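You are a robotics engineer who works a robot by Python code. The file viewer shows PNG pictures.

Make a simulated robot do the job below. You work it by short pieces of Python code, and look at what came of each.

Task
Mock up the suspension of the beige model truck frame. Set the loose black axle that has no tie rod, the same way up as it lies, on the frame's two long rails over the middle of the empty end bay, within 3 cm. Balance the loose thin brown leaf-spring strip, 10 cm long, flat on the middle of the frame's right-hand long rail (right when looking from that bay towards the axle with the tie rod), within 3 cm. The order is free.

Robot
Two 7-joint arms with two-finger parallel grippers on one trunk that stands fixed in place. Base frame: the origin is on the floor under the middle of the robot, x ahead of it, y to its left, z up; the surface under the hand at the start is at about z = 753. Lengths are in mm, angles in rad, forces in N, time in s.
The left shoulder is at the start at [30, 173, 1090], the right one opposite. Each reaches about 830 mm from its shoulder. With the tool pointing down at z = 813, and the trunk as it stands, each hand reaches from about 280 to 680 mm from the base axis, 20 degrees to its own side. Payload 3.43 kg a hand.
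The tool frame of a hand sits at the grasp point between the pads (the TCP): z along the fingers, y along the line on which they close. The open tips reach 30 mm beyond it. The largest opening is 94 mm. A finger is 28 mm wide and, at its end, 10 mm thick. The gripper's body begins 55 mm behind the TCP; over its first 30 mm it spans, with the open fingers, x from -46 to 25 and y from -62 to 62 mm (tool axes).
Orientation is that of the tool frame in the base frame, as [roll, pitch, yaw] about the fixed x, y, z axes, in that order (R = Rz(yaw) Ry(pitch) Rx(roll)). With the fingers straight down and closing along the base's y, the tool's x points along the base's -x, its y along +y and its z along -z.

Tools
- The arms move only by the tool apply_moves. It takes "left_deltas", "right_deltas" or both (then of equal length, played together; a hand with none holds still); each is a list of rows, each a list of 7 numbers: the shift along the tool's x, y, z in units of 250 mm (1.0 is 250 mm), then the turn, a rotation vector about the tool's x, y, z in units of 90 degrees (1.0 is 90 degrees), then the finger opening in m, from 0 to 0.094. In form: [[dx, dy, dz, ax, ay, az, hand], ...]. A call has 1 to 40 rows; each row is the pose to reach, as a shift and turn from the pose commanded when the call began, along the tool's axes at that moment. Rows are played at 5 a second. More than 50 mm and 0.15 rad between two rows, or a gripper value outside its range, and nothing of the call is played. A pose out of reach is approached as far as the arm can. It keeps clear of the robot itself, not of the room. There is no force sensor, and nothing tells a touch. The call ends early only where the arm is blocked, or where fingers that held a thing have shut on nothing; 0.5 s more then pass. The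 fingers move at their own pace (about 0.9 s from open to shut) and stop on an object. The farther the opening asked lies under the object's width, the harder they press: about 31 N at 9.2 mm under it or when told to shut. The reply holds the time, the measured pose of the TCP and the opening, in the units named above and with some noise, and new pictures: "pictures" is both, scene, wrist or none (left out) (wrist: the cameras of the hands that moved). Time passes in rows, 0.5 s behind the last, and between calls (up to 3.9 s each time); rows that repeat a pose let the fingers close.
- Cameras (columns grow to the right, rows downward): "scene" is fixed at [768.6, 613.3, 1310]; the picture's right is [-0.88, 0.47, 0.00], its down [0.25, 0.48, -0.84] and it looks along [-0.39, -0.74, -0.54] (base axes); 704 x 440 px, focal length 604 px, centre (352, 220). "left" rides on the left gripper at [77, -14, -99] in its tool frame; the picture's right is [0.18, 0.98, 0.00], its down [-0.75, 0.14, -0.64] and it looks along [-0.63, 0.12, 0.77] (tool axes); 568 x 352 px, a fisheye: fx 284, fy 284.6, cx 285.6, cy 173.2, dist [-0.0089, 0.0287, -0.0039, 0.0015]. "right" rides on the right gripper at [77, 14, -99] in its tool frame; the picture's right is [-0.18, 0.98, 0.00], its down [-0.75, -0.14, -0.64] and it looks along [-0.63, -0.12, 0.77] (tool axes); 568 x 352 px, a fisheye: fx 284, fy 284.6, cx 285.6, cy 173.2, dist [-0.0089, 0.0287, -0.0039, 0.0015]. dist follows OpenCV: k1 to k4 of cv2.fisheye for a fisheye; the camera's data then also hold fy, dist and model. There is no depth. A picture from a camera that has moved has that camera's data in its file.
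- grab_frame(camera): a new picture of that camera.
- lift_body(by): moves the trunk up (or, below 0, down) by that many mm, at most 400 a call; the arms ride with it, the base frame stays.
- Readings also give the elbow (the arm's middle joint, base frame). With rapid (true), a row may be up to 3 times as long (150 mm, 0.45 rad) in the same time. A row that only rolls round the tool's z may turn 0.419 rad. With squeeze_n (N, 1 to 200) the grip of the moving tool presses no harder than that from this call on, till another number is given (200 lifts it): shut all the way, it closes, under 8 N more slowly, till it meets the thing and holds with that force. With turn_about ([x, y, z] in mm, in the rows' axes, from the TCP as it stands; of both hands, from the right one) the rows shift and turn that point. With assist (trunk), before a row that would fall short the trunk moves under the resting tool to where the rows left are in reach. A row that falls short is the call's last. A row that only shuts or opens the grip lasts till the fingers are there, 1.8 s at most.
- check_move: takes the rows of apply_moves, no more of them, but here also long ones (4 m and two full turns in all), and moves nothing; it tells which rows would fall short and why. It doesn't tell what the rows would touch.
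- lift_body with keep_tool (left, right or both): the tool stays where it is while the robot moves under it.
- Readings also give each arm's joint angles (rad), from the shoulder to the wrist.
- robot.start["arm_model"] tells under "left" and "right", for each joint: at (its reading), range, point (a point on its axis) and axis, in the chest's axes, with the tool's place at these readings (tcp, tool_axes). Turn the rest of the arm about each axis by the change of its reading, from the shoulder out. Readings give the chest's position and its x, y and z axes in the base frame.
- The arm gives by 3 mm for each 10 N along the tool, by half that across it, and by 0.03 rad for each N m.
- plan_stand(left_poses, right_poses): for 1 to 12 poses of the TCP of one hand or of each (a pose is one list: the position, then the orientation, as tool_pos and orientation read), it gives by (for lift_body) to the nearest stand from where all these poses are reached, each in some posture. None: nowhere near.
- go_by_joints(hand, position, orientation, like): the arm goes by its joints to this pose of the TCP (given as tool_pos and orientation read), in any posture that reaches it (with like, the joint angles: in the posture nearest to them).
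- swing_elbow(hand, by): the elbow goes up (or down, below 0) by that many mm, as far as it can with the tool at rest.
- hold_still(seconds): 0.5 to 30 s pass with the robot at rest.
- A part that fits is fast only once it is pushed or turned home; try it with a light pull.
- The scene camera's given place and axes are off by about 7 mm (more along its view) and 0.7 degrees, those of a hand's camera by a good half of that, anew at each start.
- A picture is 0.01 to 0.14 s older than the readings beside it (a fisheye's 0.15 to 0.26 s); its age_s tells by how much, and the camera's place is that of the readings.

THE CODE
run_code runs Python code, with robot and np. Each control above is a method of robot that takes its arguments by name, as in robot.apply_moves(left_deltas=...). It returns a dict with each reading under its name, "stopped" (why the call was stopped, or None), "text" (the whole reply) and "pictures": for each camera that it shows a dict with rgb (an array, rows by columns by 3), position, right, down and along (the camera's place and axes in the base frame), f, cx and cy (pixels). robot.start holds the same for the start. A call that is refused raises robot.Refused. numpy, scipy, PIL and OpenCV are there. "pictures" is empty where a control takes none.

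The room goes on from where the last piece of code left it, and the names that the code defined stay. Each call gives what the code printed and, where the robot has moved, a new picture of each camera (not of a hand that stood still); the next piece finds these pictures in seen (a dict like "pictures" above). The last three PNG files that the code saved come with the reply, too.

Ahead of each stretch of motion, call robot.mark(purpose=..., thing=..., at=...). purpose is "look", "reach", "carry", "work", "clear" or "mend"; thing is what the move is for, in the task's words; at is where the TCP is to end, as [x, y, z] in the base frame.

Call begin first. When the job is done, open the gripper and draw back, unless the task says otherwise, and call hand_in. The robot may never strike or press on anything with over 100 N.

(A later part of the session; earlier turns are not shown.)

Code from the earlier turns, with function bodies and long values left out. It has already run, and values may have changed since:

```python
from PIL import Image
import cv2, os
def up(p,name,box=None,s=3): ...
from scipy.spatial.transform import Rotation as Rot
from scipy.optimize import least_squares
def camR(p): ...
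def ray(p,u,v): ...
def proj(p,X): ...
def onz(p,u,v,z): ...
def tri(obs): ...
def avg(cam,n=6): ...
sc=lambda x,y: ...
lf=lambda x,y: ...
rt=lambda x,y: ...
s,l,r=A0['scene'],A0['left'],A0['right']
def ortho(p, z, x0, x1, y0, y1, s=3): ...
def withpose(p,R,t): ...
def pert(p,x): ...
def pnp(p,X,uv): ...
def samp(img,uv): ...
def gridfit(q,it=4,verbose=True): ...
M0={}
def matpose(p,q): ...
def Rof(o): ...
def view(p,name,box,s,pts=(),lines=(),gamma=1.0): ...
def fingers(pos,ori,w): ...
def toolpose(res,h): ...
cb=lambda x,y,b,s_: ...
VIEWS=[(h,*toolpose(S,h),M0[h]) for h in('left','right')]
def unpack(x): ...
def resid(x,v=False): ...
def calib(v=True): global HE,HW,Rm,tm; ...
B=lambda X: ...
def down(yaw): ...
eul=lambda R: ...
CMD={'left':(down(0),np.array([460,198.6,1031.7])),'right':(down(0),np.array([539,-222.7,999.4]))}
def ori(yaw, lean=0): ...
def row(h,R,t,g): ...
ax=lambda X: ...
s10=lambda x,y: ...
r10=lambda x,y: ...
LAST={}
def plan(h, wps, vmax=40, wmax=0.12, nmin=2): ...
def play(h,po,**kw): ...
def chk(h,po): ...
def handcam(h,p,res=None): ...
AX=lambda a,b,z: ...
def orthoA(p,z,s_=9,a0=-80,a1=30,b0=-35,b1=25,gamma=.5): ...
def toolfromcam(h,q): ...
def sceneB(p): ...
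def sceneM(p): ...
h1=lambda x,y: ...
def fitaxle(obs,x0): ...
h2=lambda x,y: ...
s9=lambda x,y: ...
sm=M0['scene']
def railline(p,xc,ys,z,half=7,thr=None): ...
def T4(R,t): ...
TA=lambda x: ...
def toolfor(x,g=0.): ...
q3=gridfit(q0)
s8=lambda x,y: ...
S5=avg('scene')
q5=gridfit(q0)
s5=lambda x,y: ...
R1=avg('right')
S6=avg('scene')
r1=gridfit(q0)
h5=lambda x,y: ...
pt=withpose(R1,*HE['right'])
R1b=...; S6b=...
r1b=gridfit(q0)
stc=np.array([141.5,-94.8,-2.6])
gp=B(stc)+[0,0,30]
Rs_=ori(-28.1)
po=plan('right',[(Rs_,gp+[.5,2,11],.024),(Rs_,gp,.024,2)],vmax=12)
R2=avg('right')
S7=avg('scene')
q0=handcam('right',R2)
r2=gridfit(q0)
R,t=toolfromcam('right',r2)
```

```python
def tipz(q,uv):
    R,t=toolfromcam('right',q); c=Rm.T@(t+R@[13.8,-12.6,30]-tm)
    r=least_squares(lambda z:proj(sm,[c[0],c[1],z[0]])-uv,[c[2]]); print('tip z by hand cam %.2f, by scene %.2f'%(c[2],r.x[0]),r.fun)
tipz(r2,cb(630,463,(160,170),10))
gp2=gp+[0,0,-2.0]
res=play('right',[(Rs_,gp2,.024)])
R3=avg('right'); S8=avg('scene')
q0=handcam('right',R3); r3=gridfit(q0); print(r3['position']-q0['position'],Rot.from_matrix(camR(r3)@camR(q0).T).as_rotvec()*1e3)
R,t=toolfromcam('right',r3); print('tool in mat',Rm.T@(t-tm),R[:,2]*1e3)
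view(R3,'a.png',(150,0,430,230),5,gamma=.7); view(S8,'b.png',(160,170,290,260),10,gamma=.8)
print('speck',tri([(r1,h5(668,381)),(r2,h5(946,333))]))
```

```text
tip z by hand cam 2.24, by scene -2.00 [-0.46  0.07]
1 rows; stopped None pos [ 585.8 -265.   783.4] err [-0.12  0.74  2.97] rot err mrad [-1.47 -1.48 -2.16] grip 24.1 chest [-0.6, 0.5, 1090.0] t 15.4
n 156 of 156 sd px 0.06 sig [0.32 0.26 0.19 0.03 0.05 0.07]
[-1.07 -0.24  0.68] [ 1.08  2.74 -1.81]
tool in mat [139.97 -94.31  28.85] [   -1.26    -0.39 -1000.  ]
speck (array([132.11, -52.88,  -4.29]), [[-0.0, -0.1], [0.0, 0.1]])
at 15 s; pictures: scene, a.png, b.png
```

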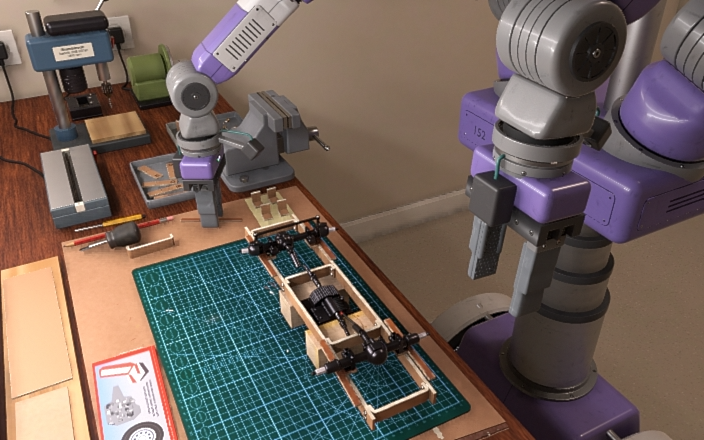

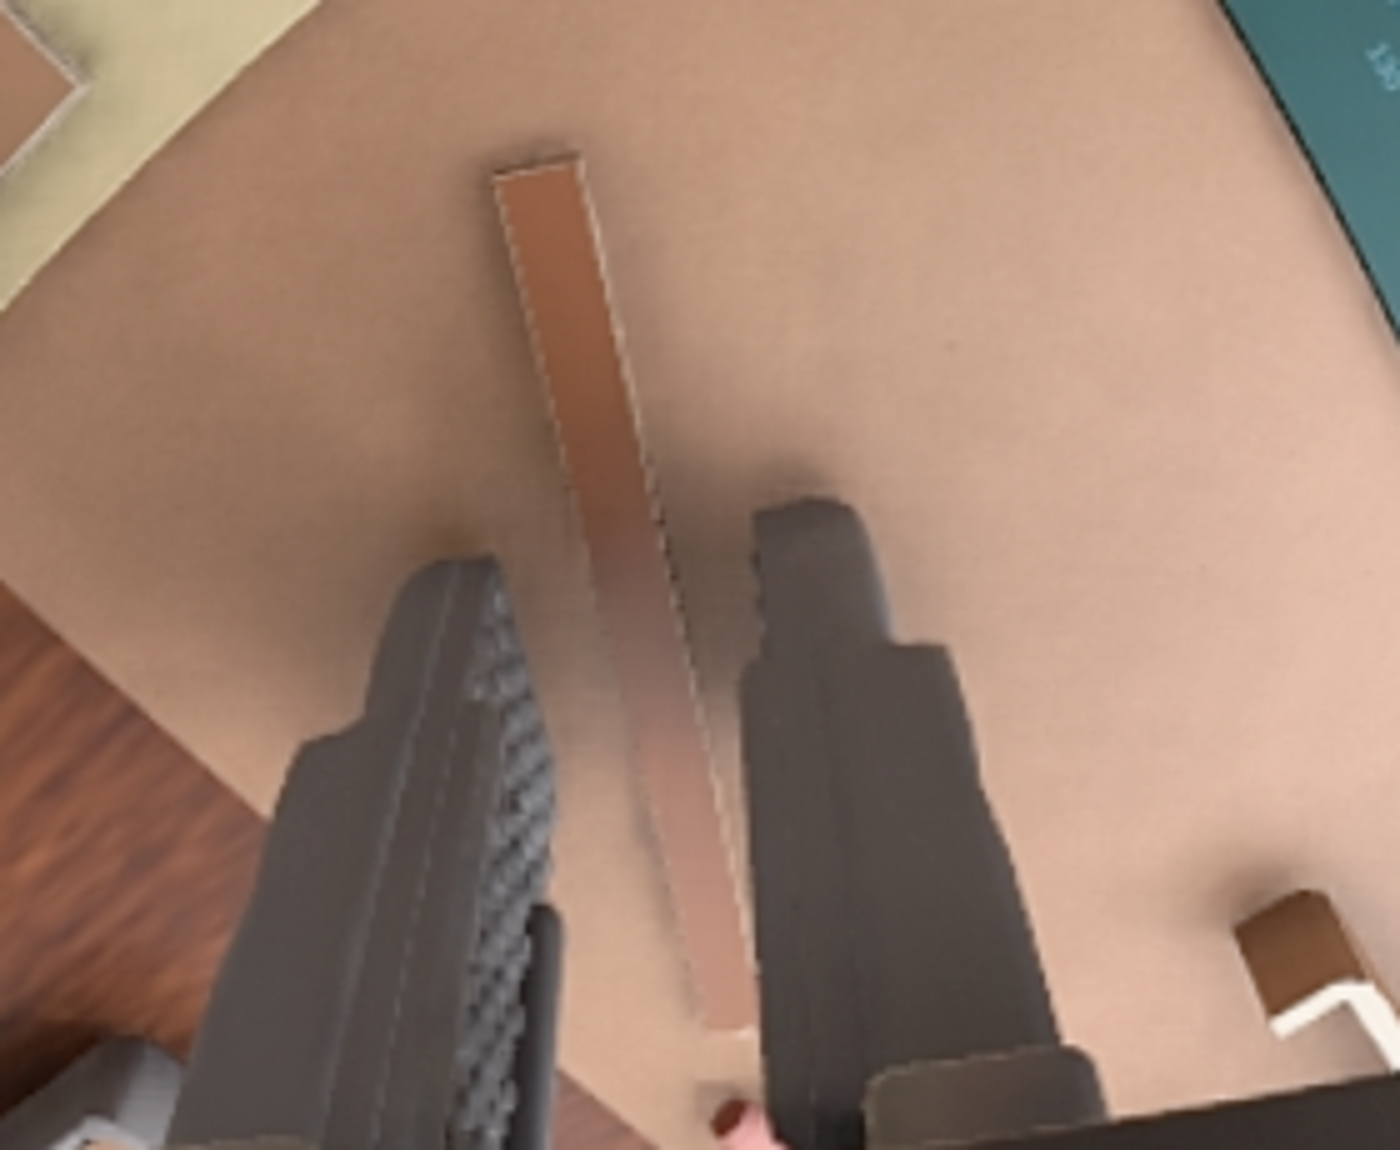

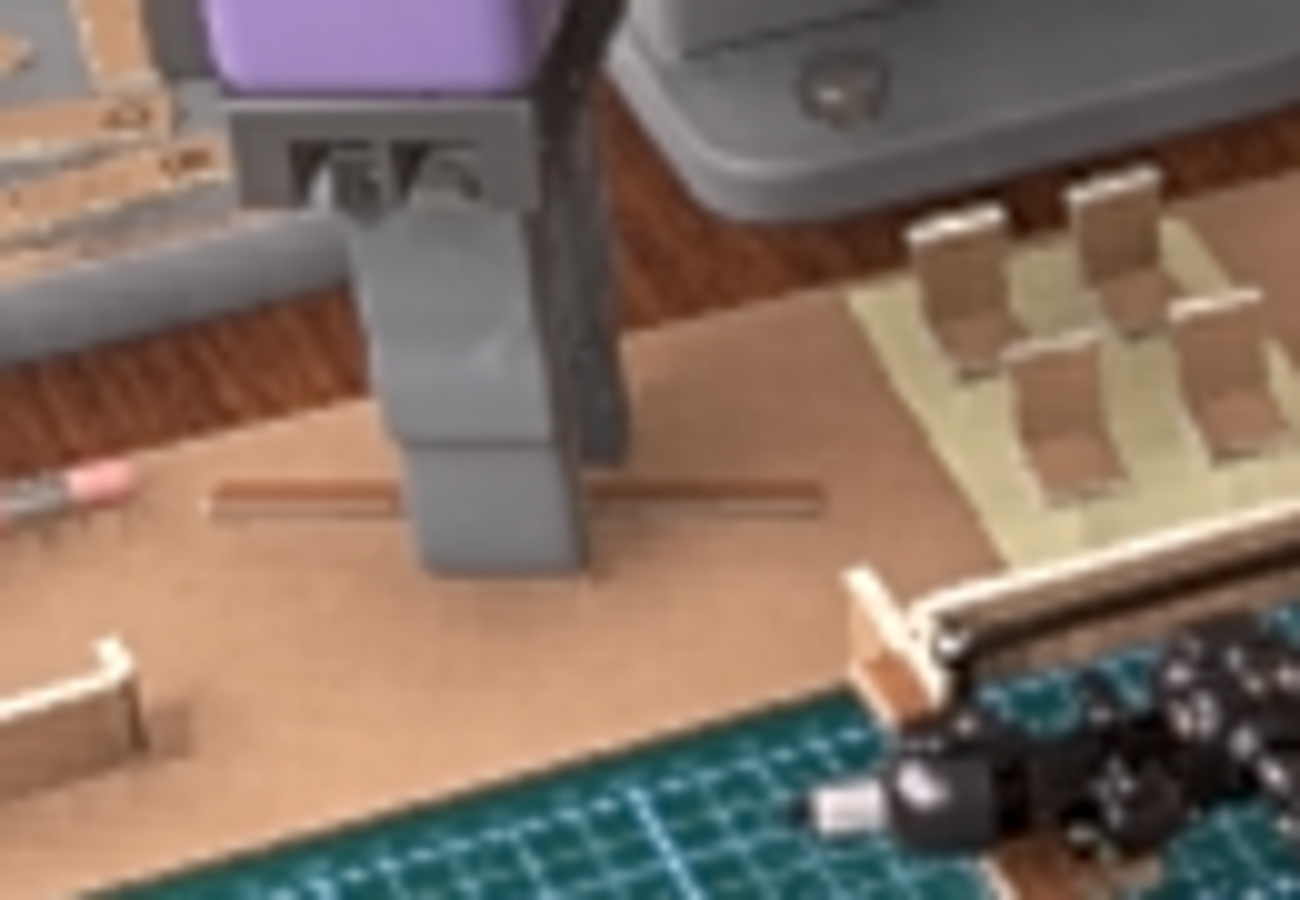

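```python
gp3=gp+[0,0,.3]
res=play('right',[(Rs_,gp3,.024),(Rs_,gp3,0.)],squeeze_n=10)
R4=avg('right'); S9=avg('scene')
q0=handcam('right',R4); r4=gridfit(q0); print(r4['position']-q0['position'],Rot.from_matrix(camR(r4)@camR(q0).T).as_rotvec()*1e3)
R,t=toolfromcam('right',r4); print('tool in mat',Rm.T@(t-tm),R[:,2]*1e3)
view(R4,'a.png',(150,0,430,230),5,gamma=.7); view(S9,'b.png',(160,170,290,260),10,gamma=.8)
```

```text
2 rows; stopped None pos [ 585.5 -265.2  783.6] err [-0.42  0.54  0.87] rot err mrad [-1.47 -1.48 -2.16] grip 6.6 chest [-0.1, 0.4, 1089.9] t 17.2
n 155 of 155 sd px 0.07 sig [0.38 0.32 0.23 0.03 0.06 0.08]
[-0.13 -0.28  0.44] [ 0.07  2.13 -1.82]
tool in mat [140.66 -94.64  28.89] [   -0.65    -1.39 -1000.  ]
at 17 s; pictures: scene, right, a.png, b.png
```

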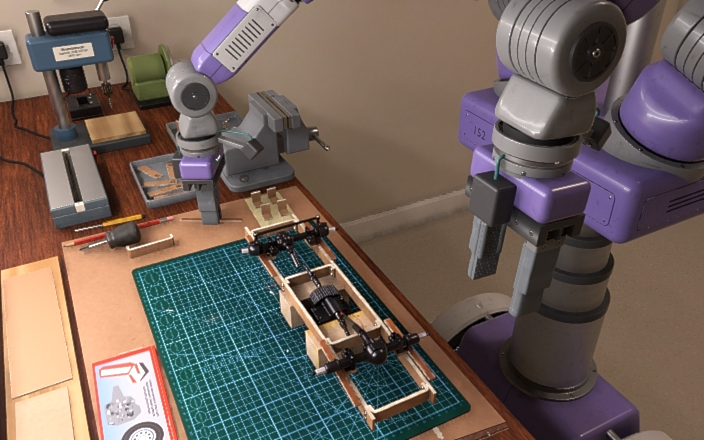

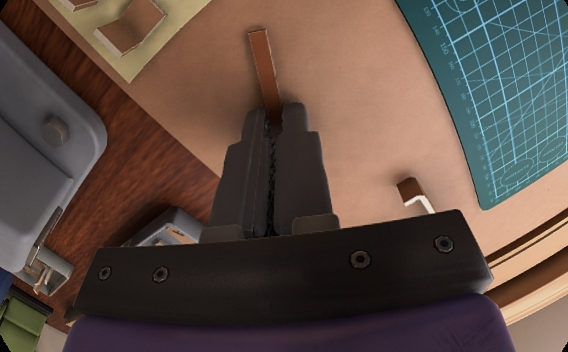

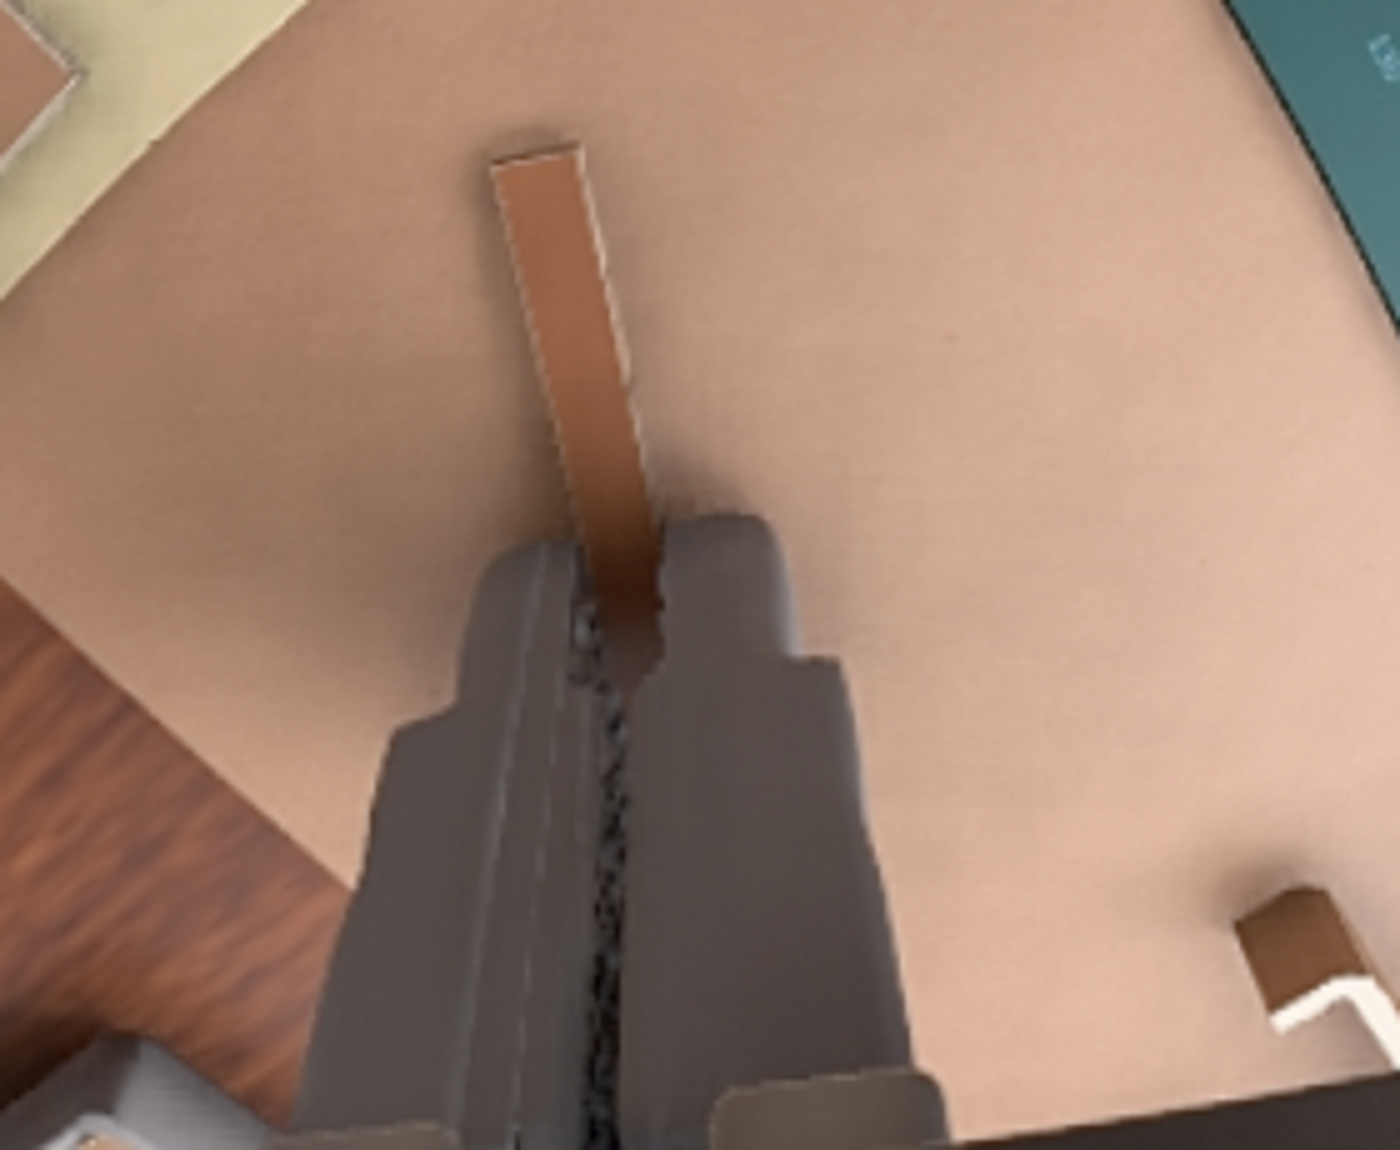

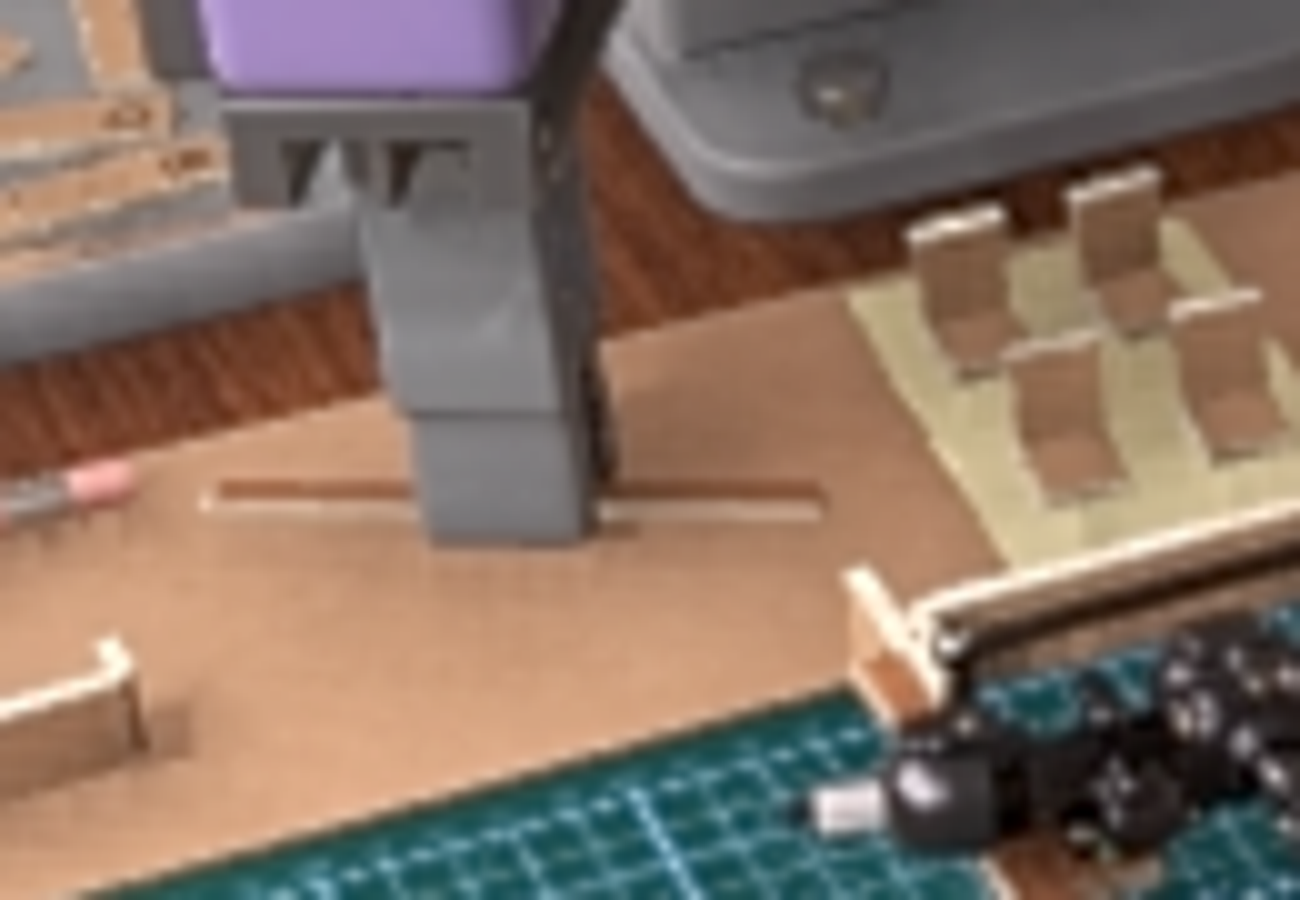

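```python
tp=lambda u,v,z:B([u,v,z])+[0,0,30]
Rp=ori(-90.2)
po=plan('right',[(Rs_,tp(141,-93,40),0.,2),(ori(-40),tp(128,-40,118),0.),(ori(-76),tp(70,150,122),0.),(Rp,tp(44,236,96),0.),(Rp,tp(43.2,243,64),0.,2.5)],vmax=34); chk('right',po)
robot.mark(purpose='carry',thing='loose thin brown leaf-spring strip',at=tp(43.2,243,55).tolist())
res=play('right',po)
res=robot.hold_still(seconds=0.5); LAST['right']=res; print(res['right_tool_pos'],res['right_grip_width'])
R5=avg('right'); S10=avg('scene'); L6=avg('left')
q0=handcam('right',R5); r5=gridfit(q0); print(r5['position']-q0['position'],Rot.from_matrix(camR(r5)@camR(q0).T).as_rotvec()*1e3)
R,t=toolfromcam('right',r5); print('tool in mat',Rm.T@(t-tm),R[:,2]*1e3)
view(R5,'a.png',(150,0,430,230),5,gamma=.8); view(S10,'b.png',(290,240,420,350),10,gamma=.8); view(L6,'c.png',(40,30,170,120),10,gamma=.8)
```

```text
every row is in reach
21 rows; stopped None pos [488.4  71.6 848.5] err [ 0.23 -0.62 -0.53] rot err mrad [-0.   -0.59  0.69] grip 6.5 chest [-0.1, -0.2, 1089.6] t 21.7
[488.3, 71.7, 848.6] 6.5
n 527 of 533 sd px 0.10 sig [0.15 0.21 0.09 0.05 0.03 0.03]
[0.99 0.15 1.54] [ 0.92  4.52 -2.02]
tool in mat [ 43.76 242.75  95.12] [  -3.93    0.93 -999.99]
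at 22 s; pictures: scene, right, a.png, b.png, c.png
```

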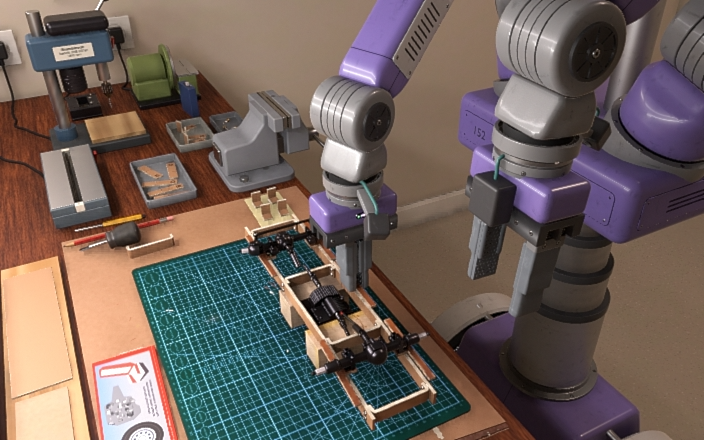

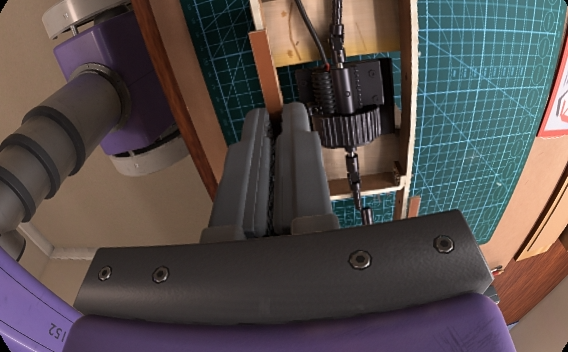

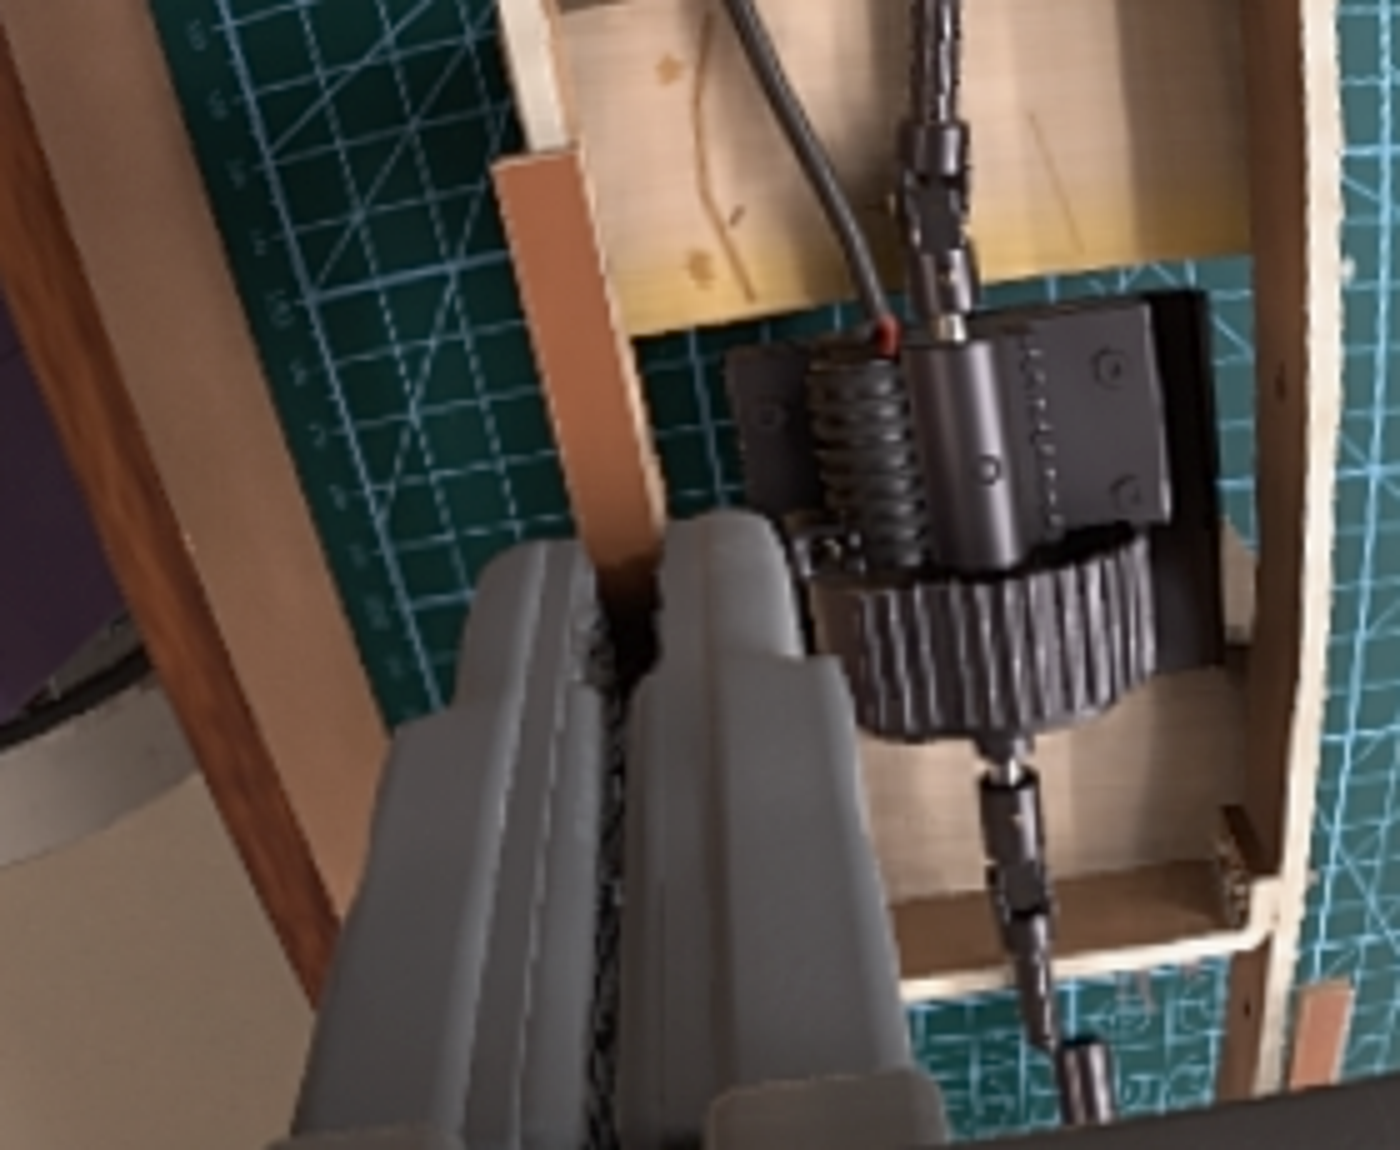

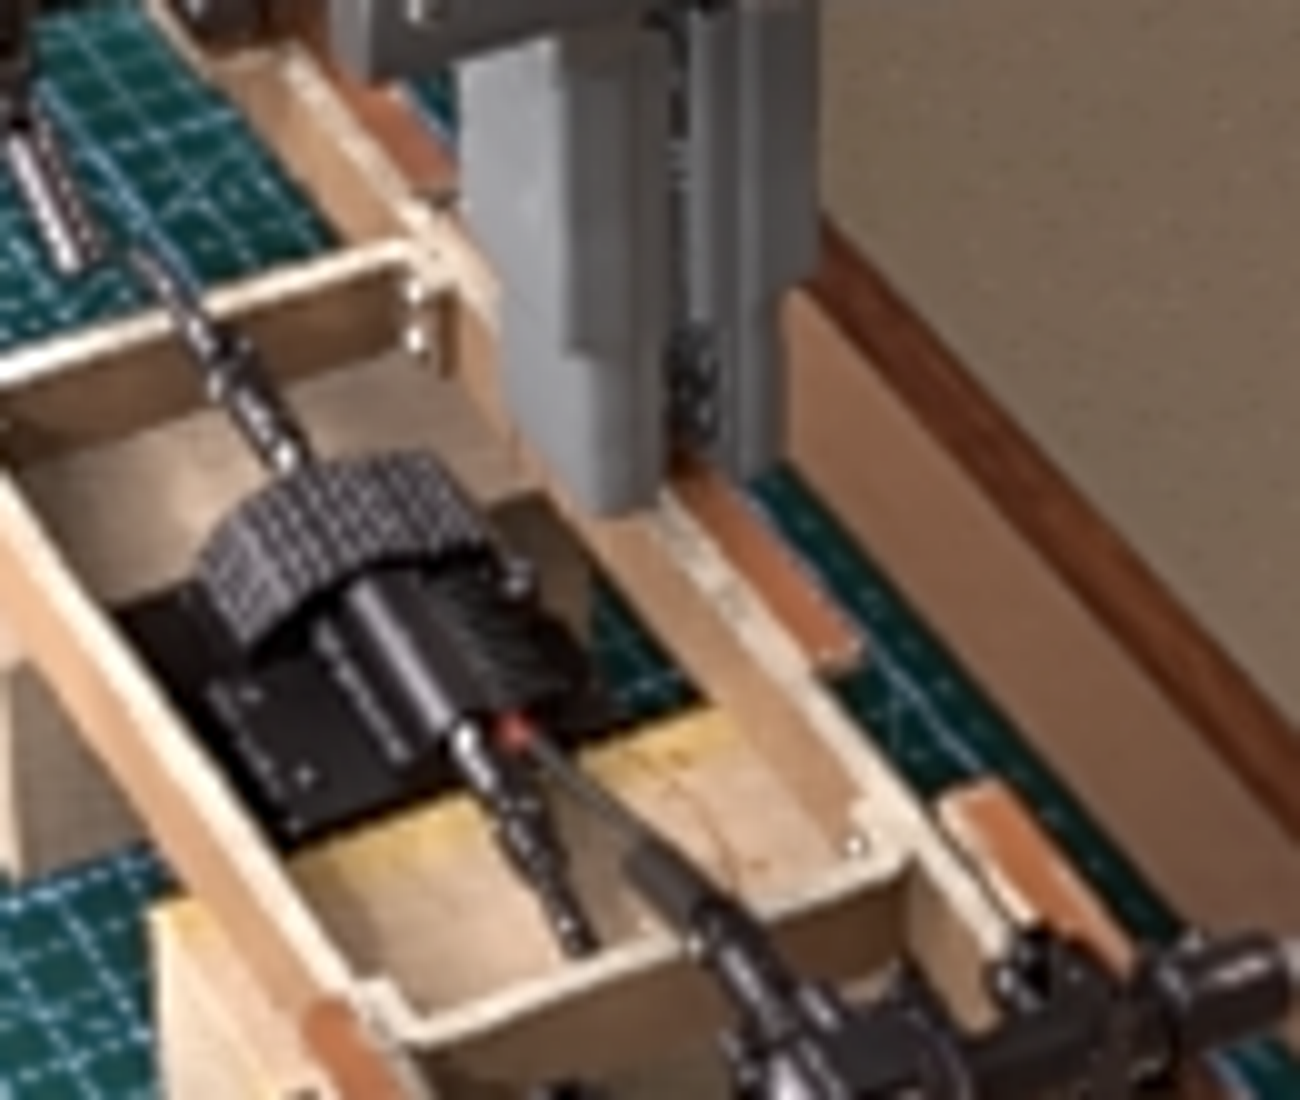

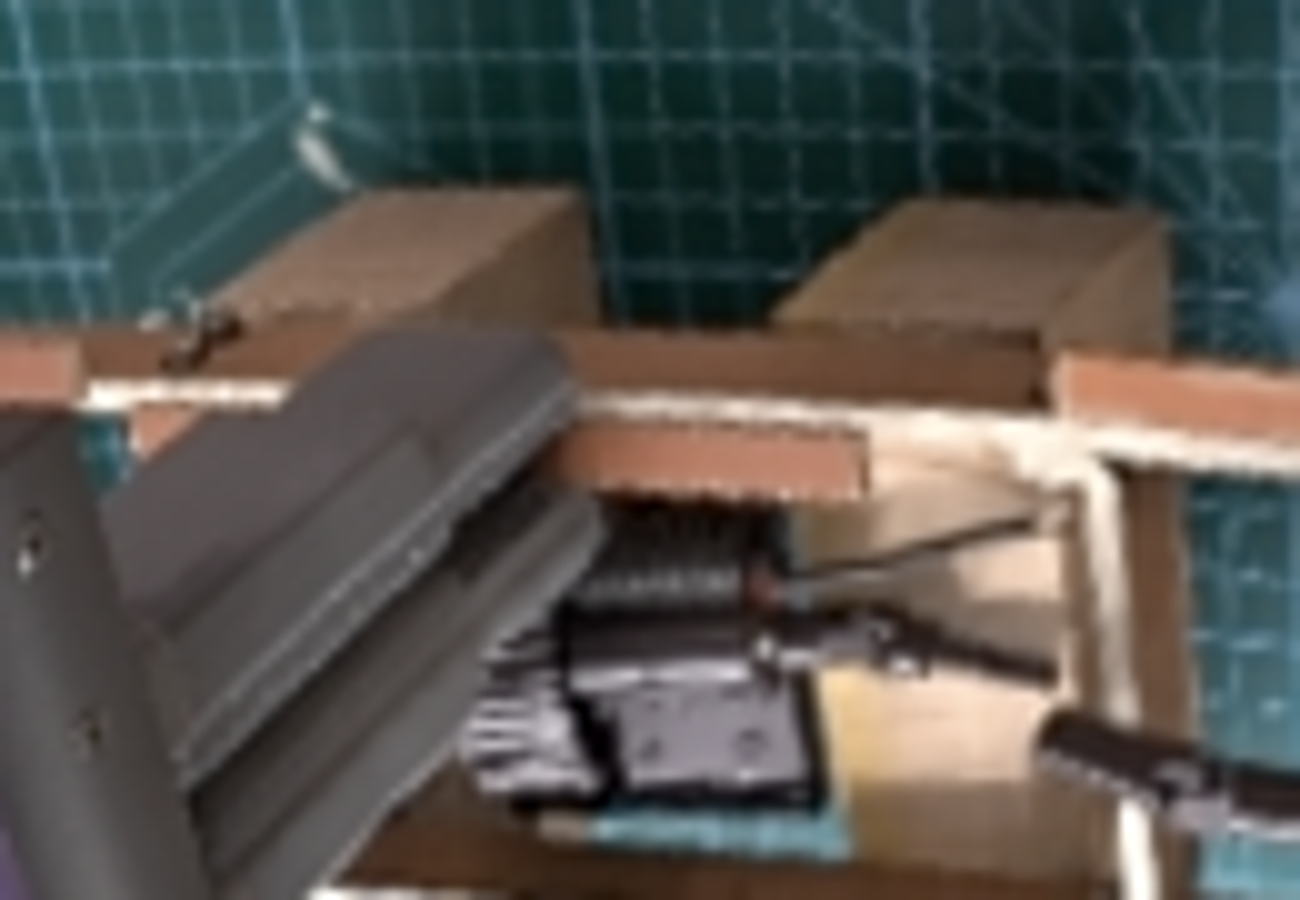

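```python
q6=gridfit(withpose(L6,camR(q5),q5['position'])); print(q6['position']-q5['position'])
sb=lambda x,y:cb(x,y,(290,240),10); lb=lambda x,y:cb(x,y,(40,30),10)
print('outer corner',tri([(r5,h5(492,162)),(sm,sb(862,644)),(q6,lb(866,433))]))
print('inner corner',tri([(r5,h5(580,149)),(sm,sb(812,662)),(q6,lb(864,497))]))
ys=[200,215,230,245,260,275,290,300]
for z in(54.5,55):
    print(z,'scene',railline(sceneM(S5),44,ys,z)[:,1],'left',railline(q5,44,ys,z)[:,1])
for uv in[(497,0),(541,0),(527,150),(567,146)]: print('rail',onz(r5,*h5(*uv),55))
for uv in[(492,162),(580,149),(580,530),(655,520)]: print('strip',onz(r5,*h5(*uv),66.8))
print('lug',tri([(r5,h5(825,545)),(sm,sb(512,570))]))
def orthoM(p,z):
    im=ortho(p,z,33,72,180,320,11).copy()
    for v in range(0,im.shape[1],55): cv2.circle(im,(v,int((43.2-33)*11)),2,(0,0,255),-1)
    return im
Image.fromarray(np.vstack([orthoM(r5,55),orthoM(r5,66.8),orthoM(q6,66.8)])).save('a.png')
Image.fromarray(np.vstack([orthoM(sceneM(S5),55),orthoM(q5,55),orthoM(q3,55)])).save('b.png')
```

```text
n 605 of 787 sd px 0.18 sig [0.45 0.39 0.21 0.12 0.15 0.2 ]
[ 0.2  -0.31  0.35]
outer corner (array([ 39.62, 294.2 ,  66.2 ]), [[-0.7, -0.0], [0.2, 0.5], [-0.6, 0.4]])
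inner corner (array([ 46.92, 293.8 ,  66.49]), [[-1.1, 0.1], [-0.2, 0.2], [-0.1, 0.2]])
54.5 scene [43.3  42.95 43.   43.15 43.05 43.05 43.1  43.15] left [43.55 43.4  43.8  43.75 43.7  43.7  43.9  44.15]
55 scene [43.55 43.25 43.3  43.4  43.35 43.3  43.3  43.45] left [43.3  43.2  43.5  43.55 43.45 43.5  43.6  43.9 ]
rail [ 41.9  307.11  55.  ]
rail [ 45.7  306.24  55.  ]
rail [ 41.46 292.66  55.  ]
rail [ 45.12 292.26  55.  ]
strip [ 39.99 294.23  66.8 ]
strip [ 47.42 293.78  66.8 ]
strip [ 39.84 258.41  66.8 ]
strip [ 46.94 258.12  66.8 ]
lug (array([ 62.81, 244.1 ,  50.42]), [[0.4, 0.4], [0.2, 0.1]])
at 22 s; pictures: a.png, b.png
```

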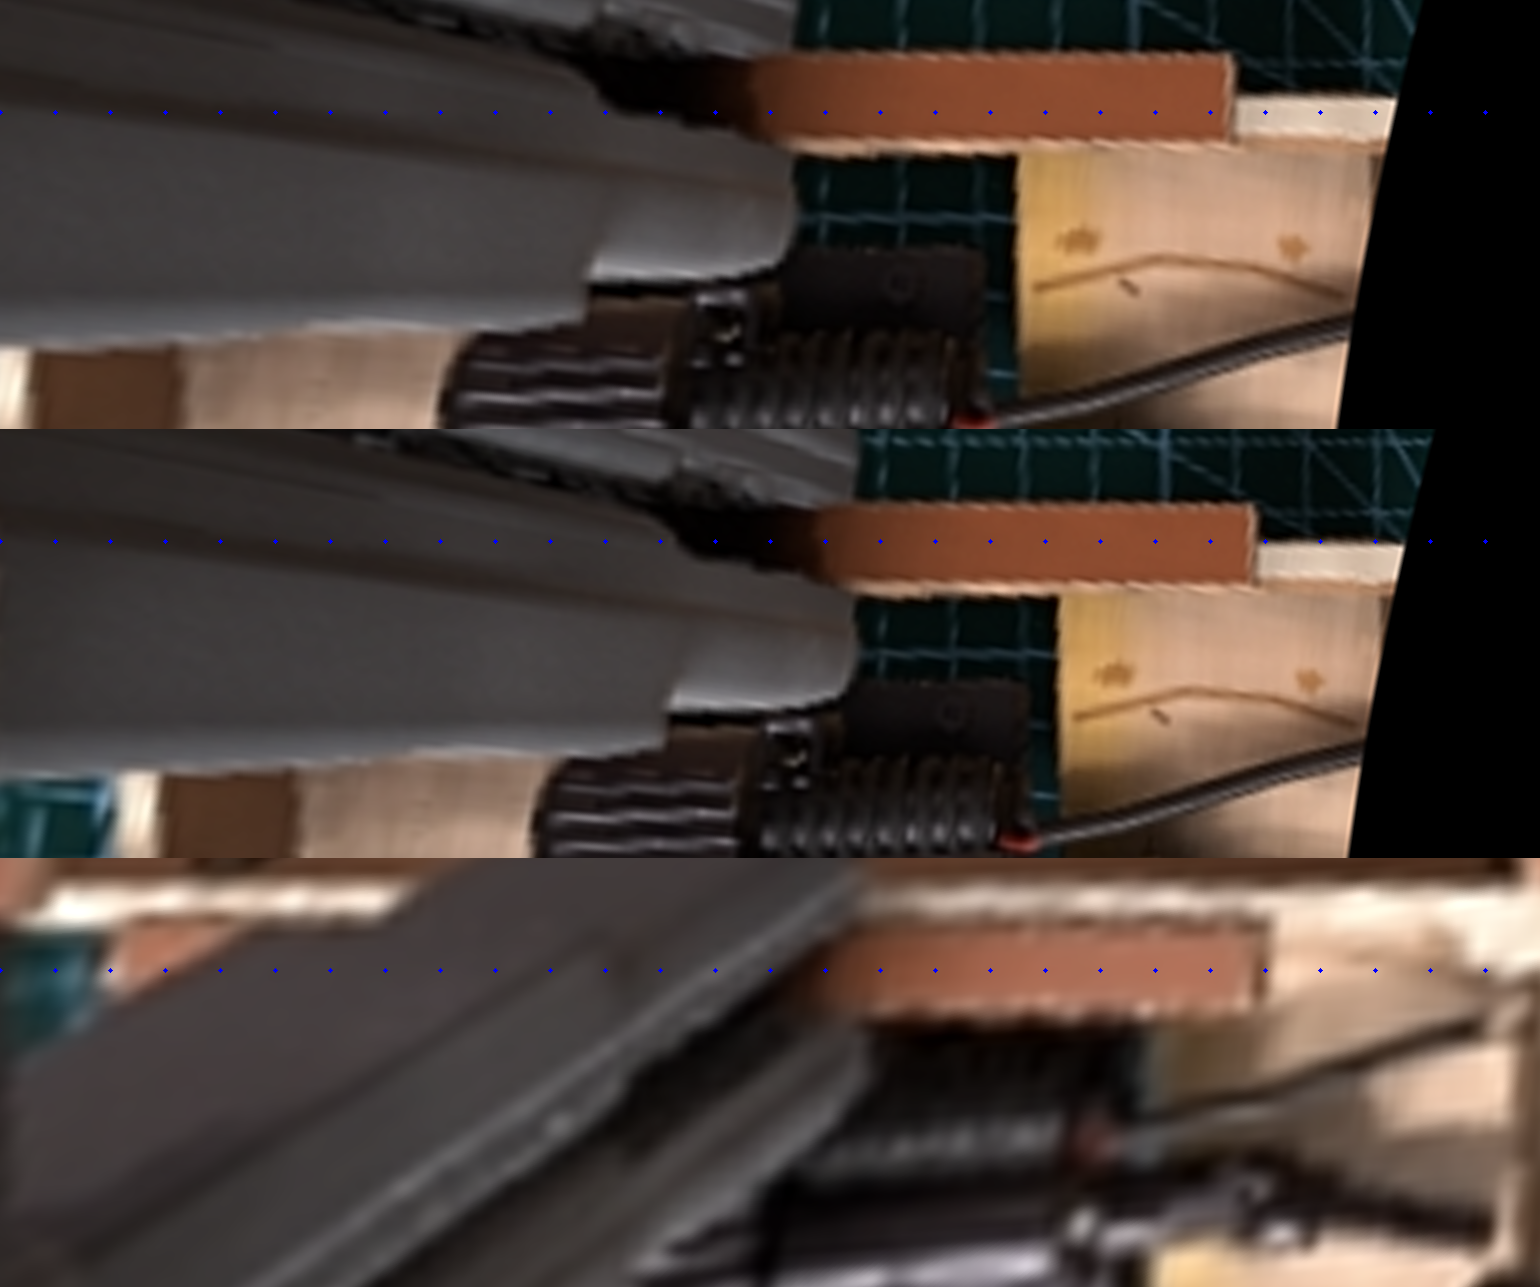

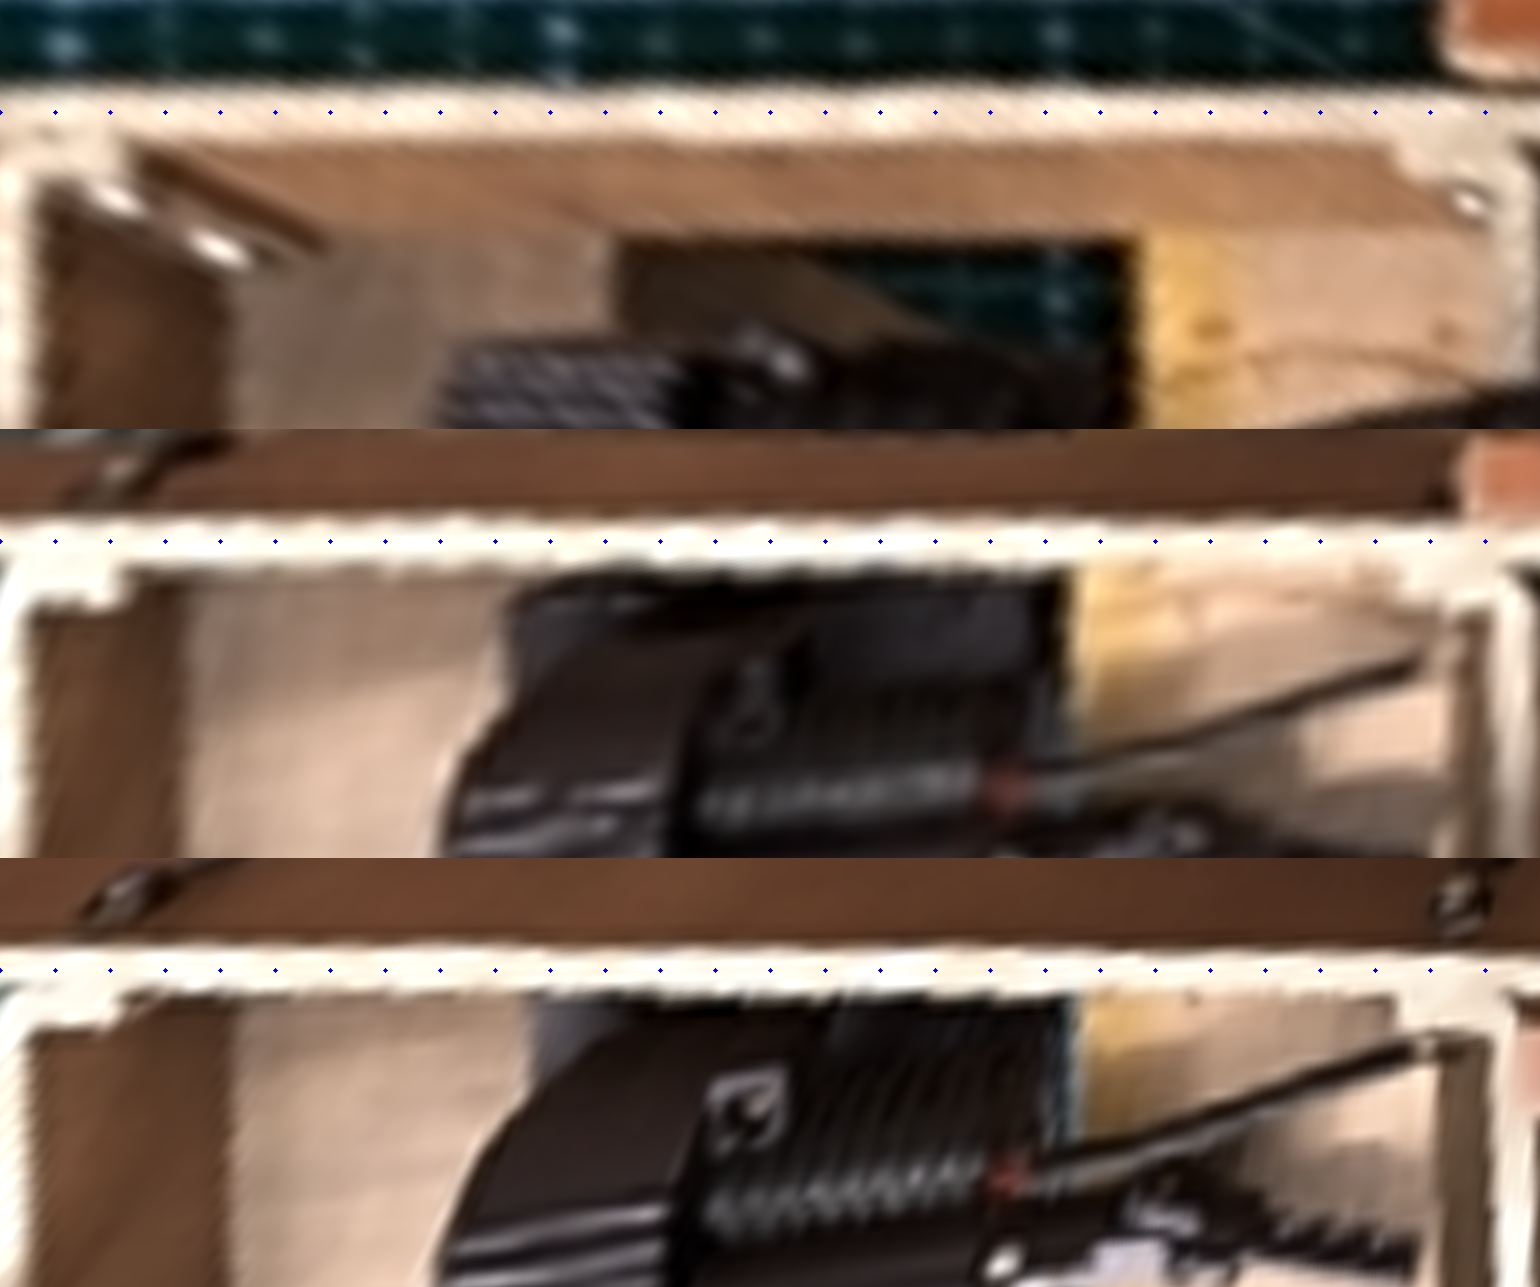

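```python
t0=CMD['right'][1].copy()
po=[(Rp,t0+np.array([-.1,0,-8.5])*f,0.) for f in(.2,.5,.78,.94,1.)]
res=play('right',po)
res=robot.hold_still(seconds=0.5); LAST['right']=res; print(res['right_tool_pos'],res['right_grip_width'])
def stripnow(q):
    out=[]
    for X in([43.62,294,66.35],[43.4,242,66.35],[43.18,190,66.35]):
        c=camR(r5).T@(np.array(X)-r5['position']); out.append(camR(q)@c+q['position'])
    return np.array(out)
R6=avg('right'); S11=avg('scene'); L7=avg('left')
r6=gridfit(handcam('right',R6)); print(stripnow(r6))
q7=gridfit(withpose(L7,camR(q6),q6['position']))
zt=stripnow(r6)[1,2]
Image.fromarray(np.vstack([orthoM(r6,zt),orthoM(q7,zt),orthoM(sceneM(S11),zt)])).save('c.png')
view(R6,'a.png',(150,0,430,230),5,gamma=.8); view(S11,'b.png',(290,240,420,350),10,gamma=.8)
```

```text
5 rows; stopped None pos [488.8  72.3 840.3] err [ 0.73  0.08 -0.23] rot err mrad [-0.   -0.59  0.69] grip 6.5 chest [-0.1, -0.2, 1089.6] t 23.4
[488.9, 72.3, 840.3] 6.5
n 504 of 512 sd px 0.10 sig [0.14 0.2  0.08 0.05 0.03 0.03]
[[ 43.75 293.84  58.01]
 [ 43.53 241.84  58.02]
 [ 43.31 189.84  58.03]]
n 579 of 755 sd px 0.17 sig [0.46 0.4  0.21 0.12 0.16 0.2 ]
at 24 s; pictures: scene, right, c.png, a.png, b.png
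```

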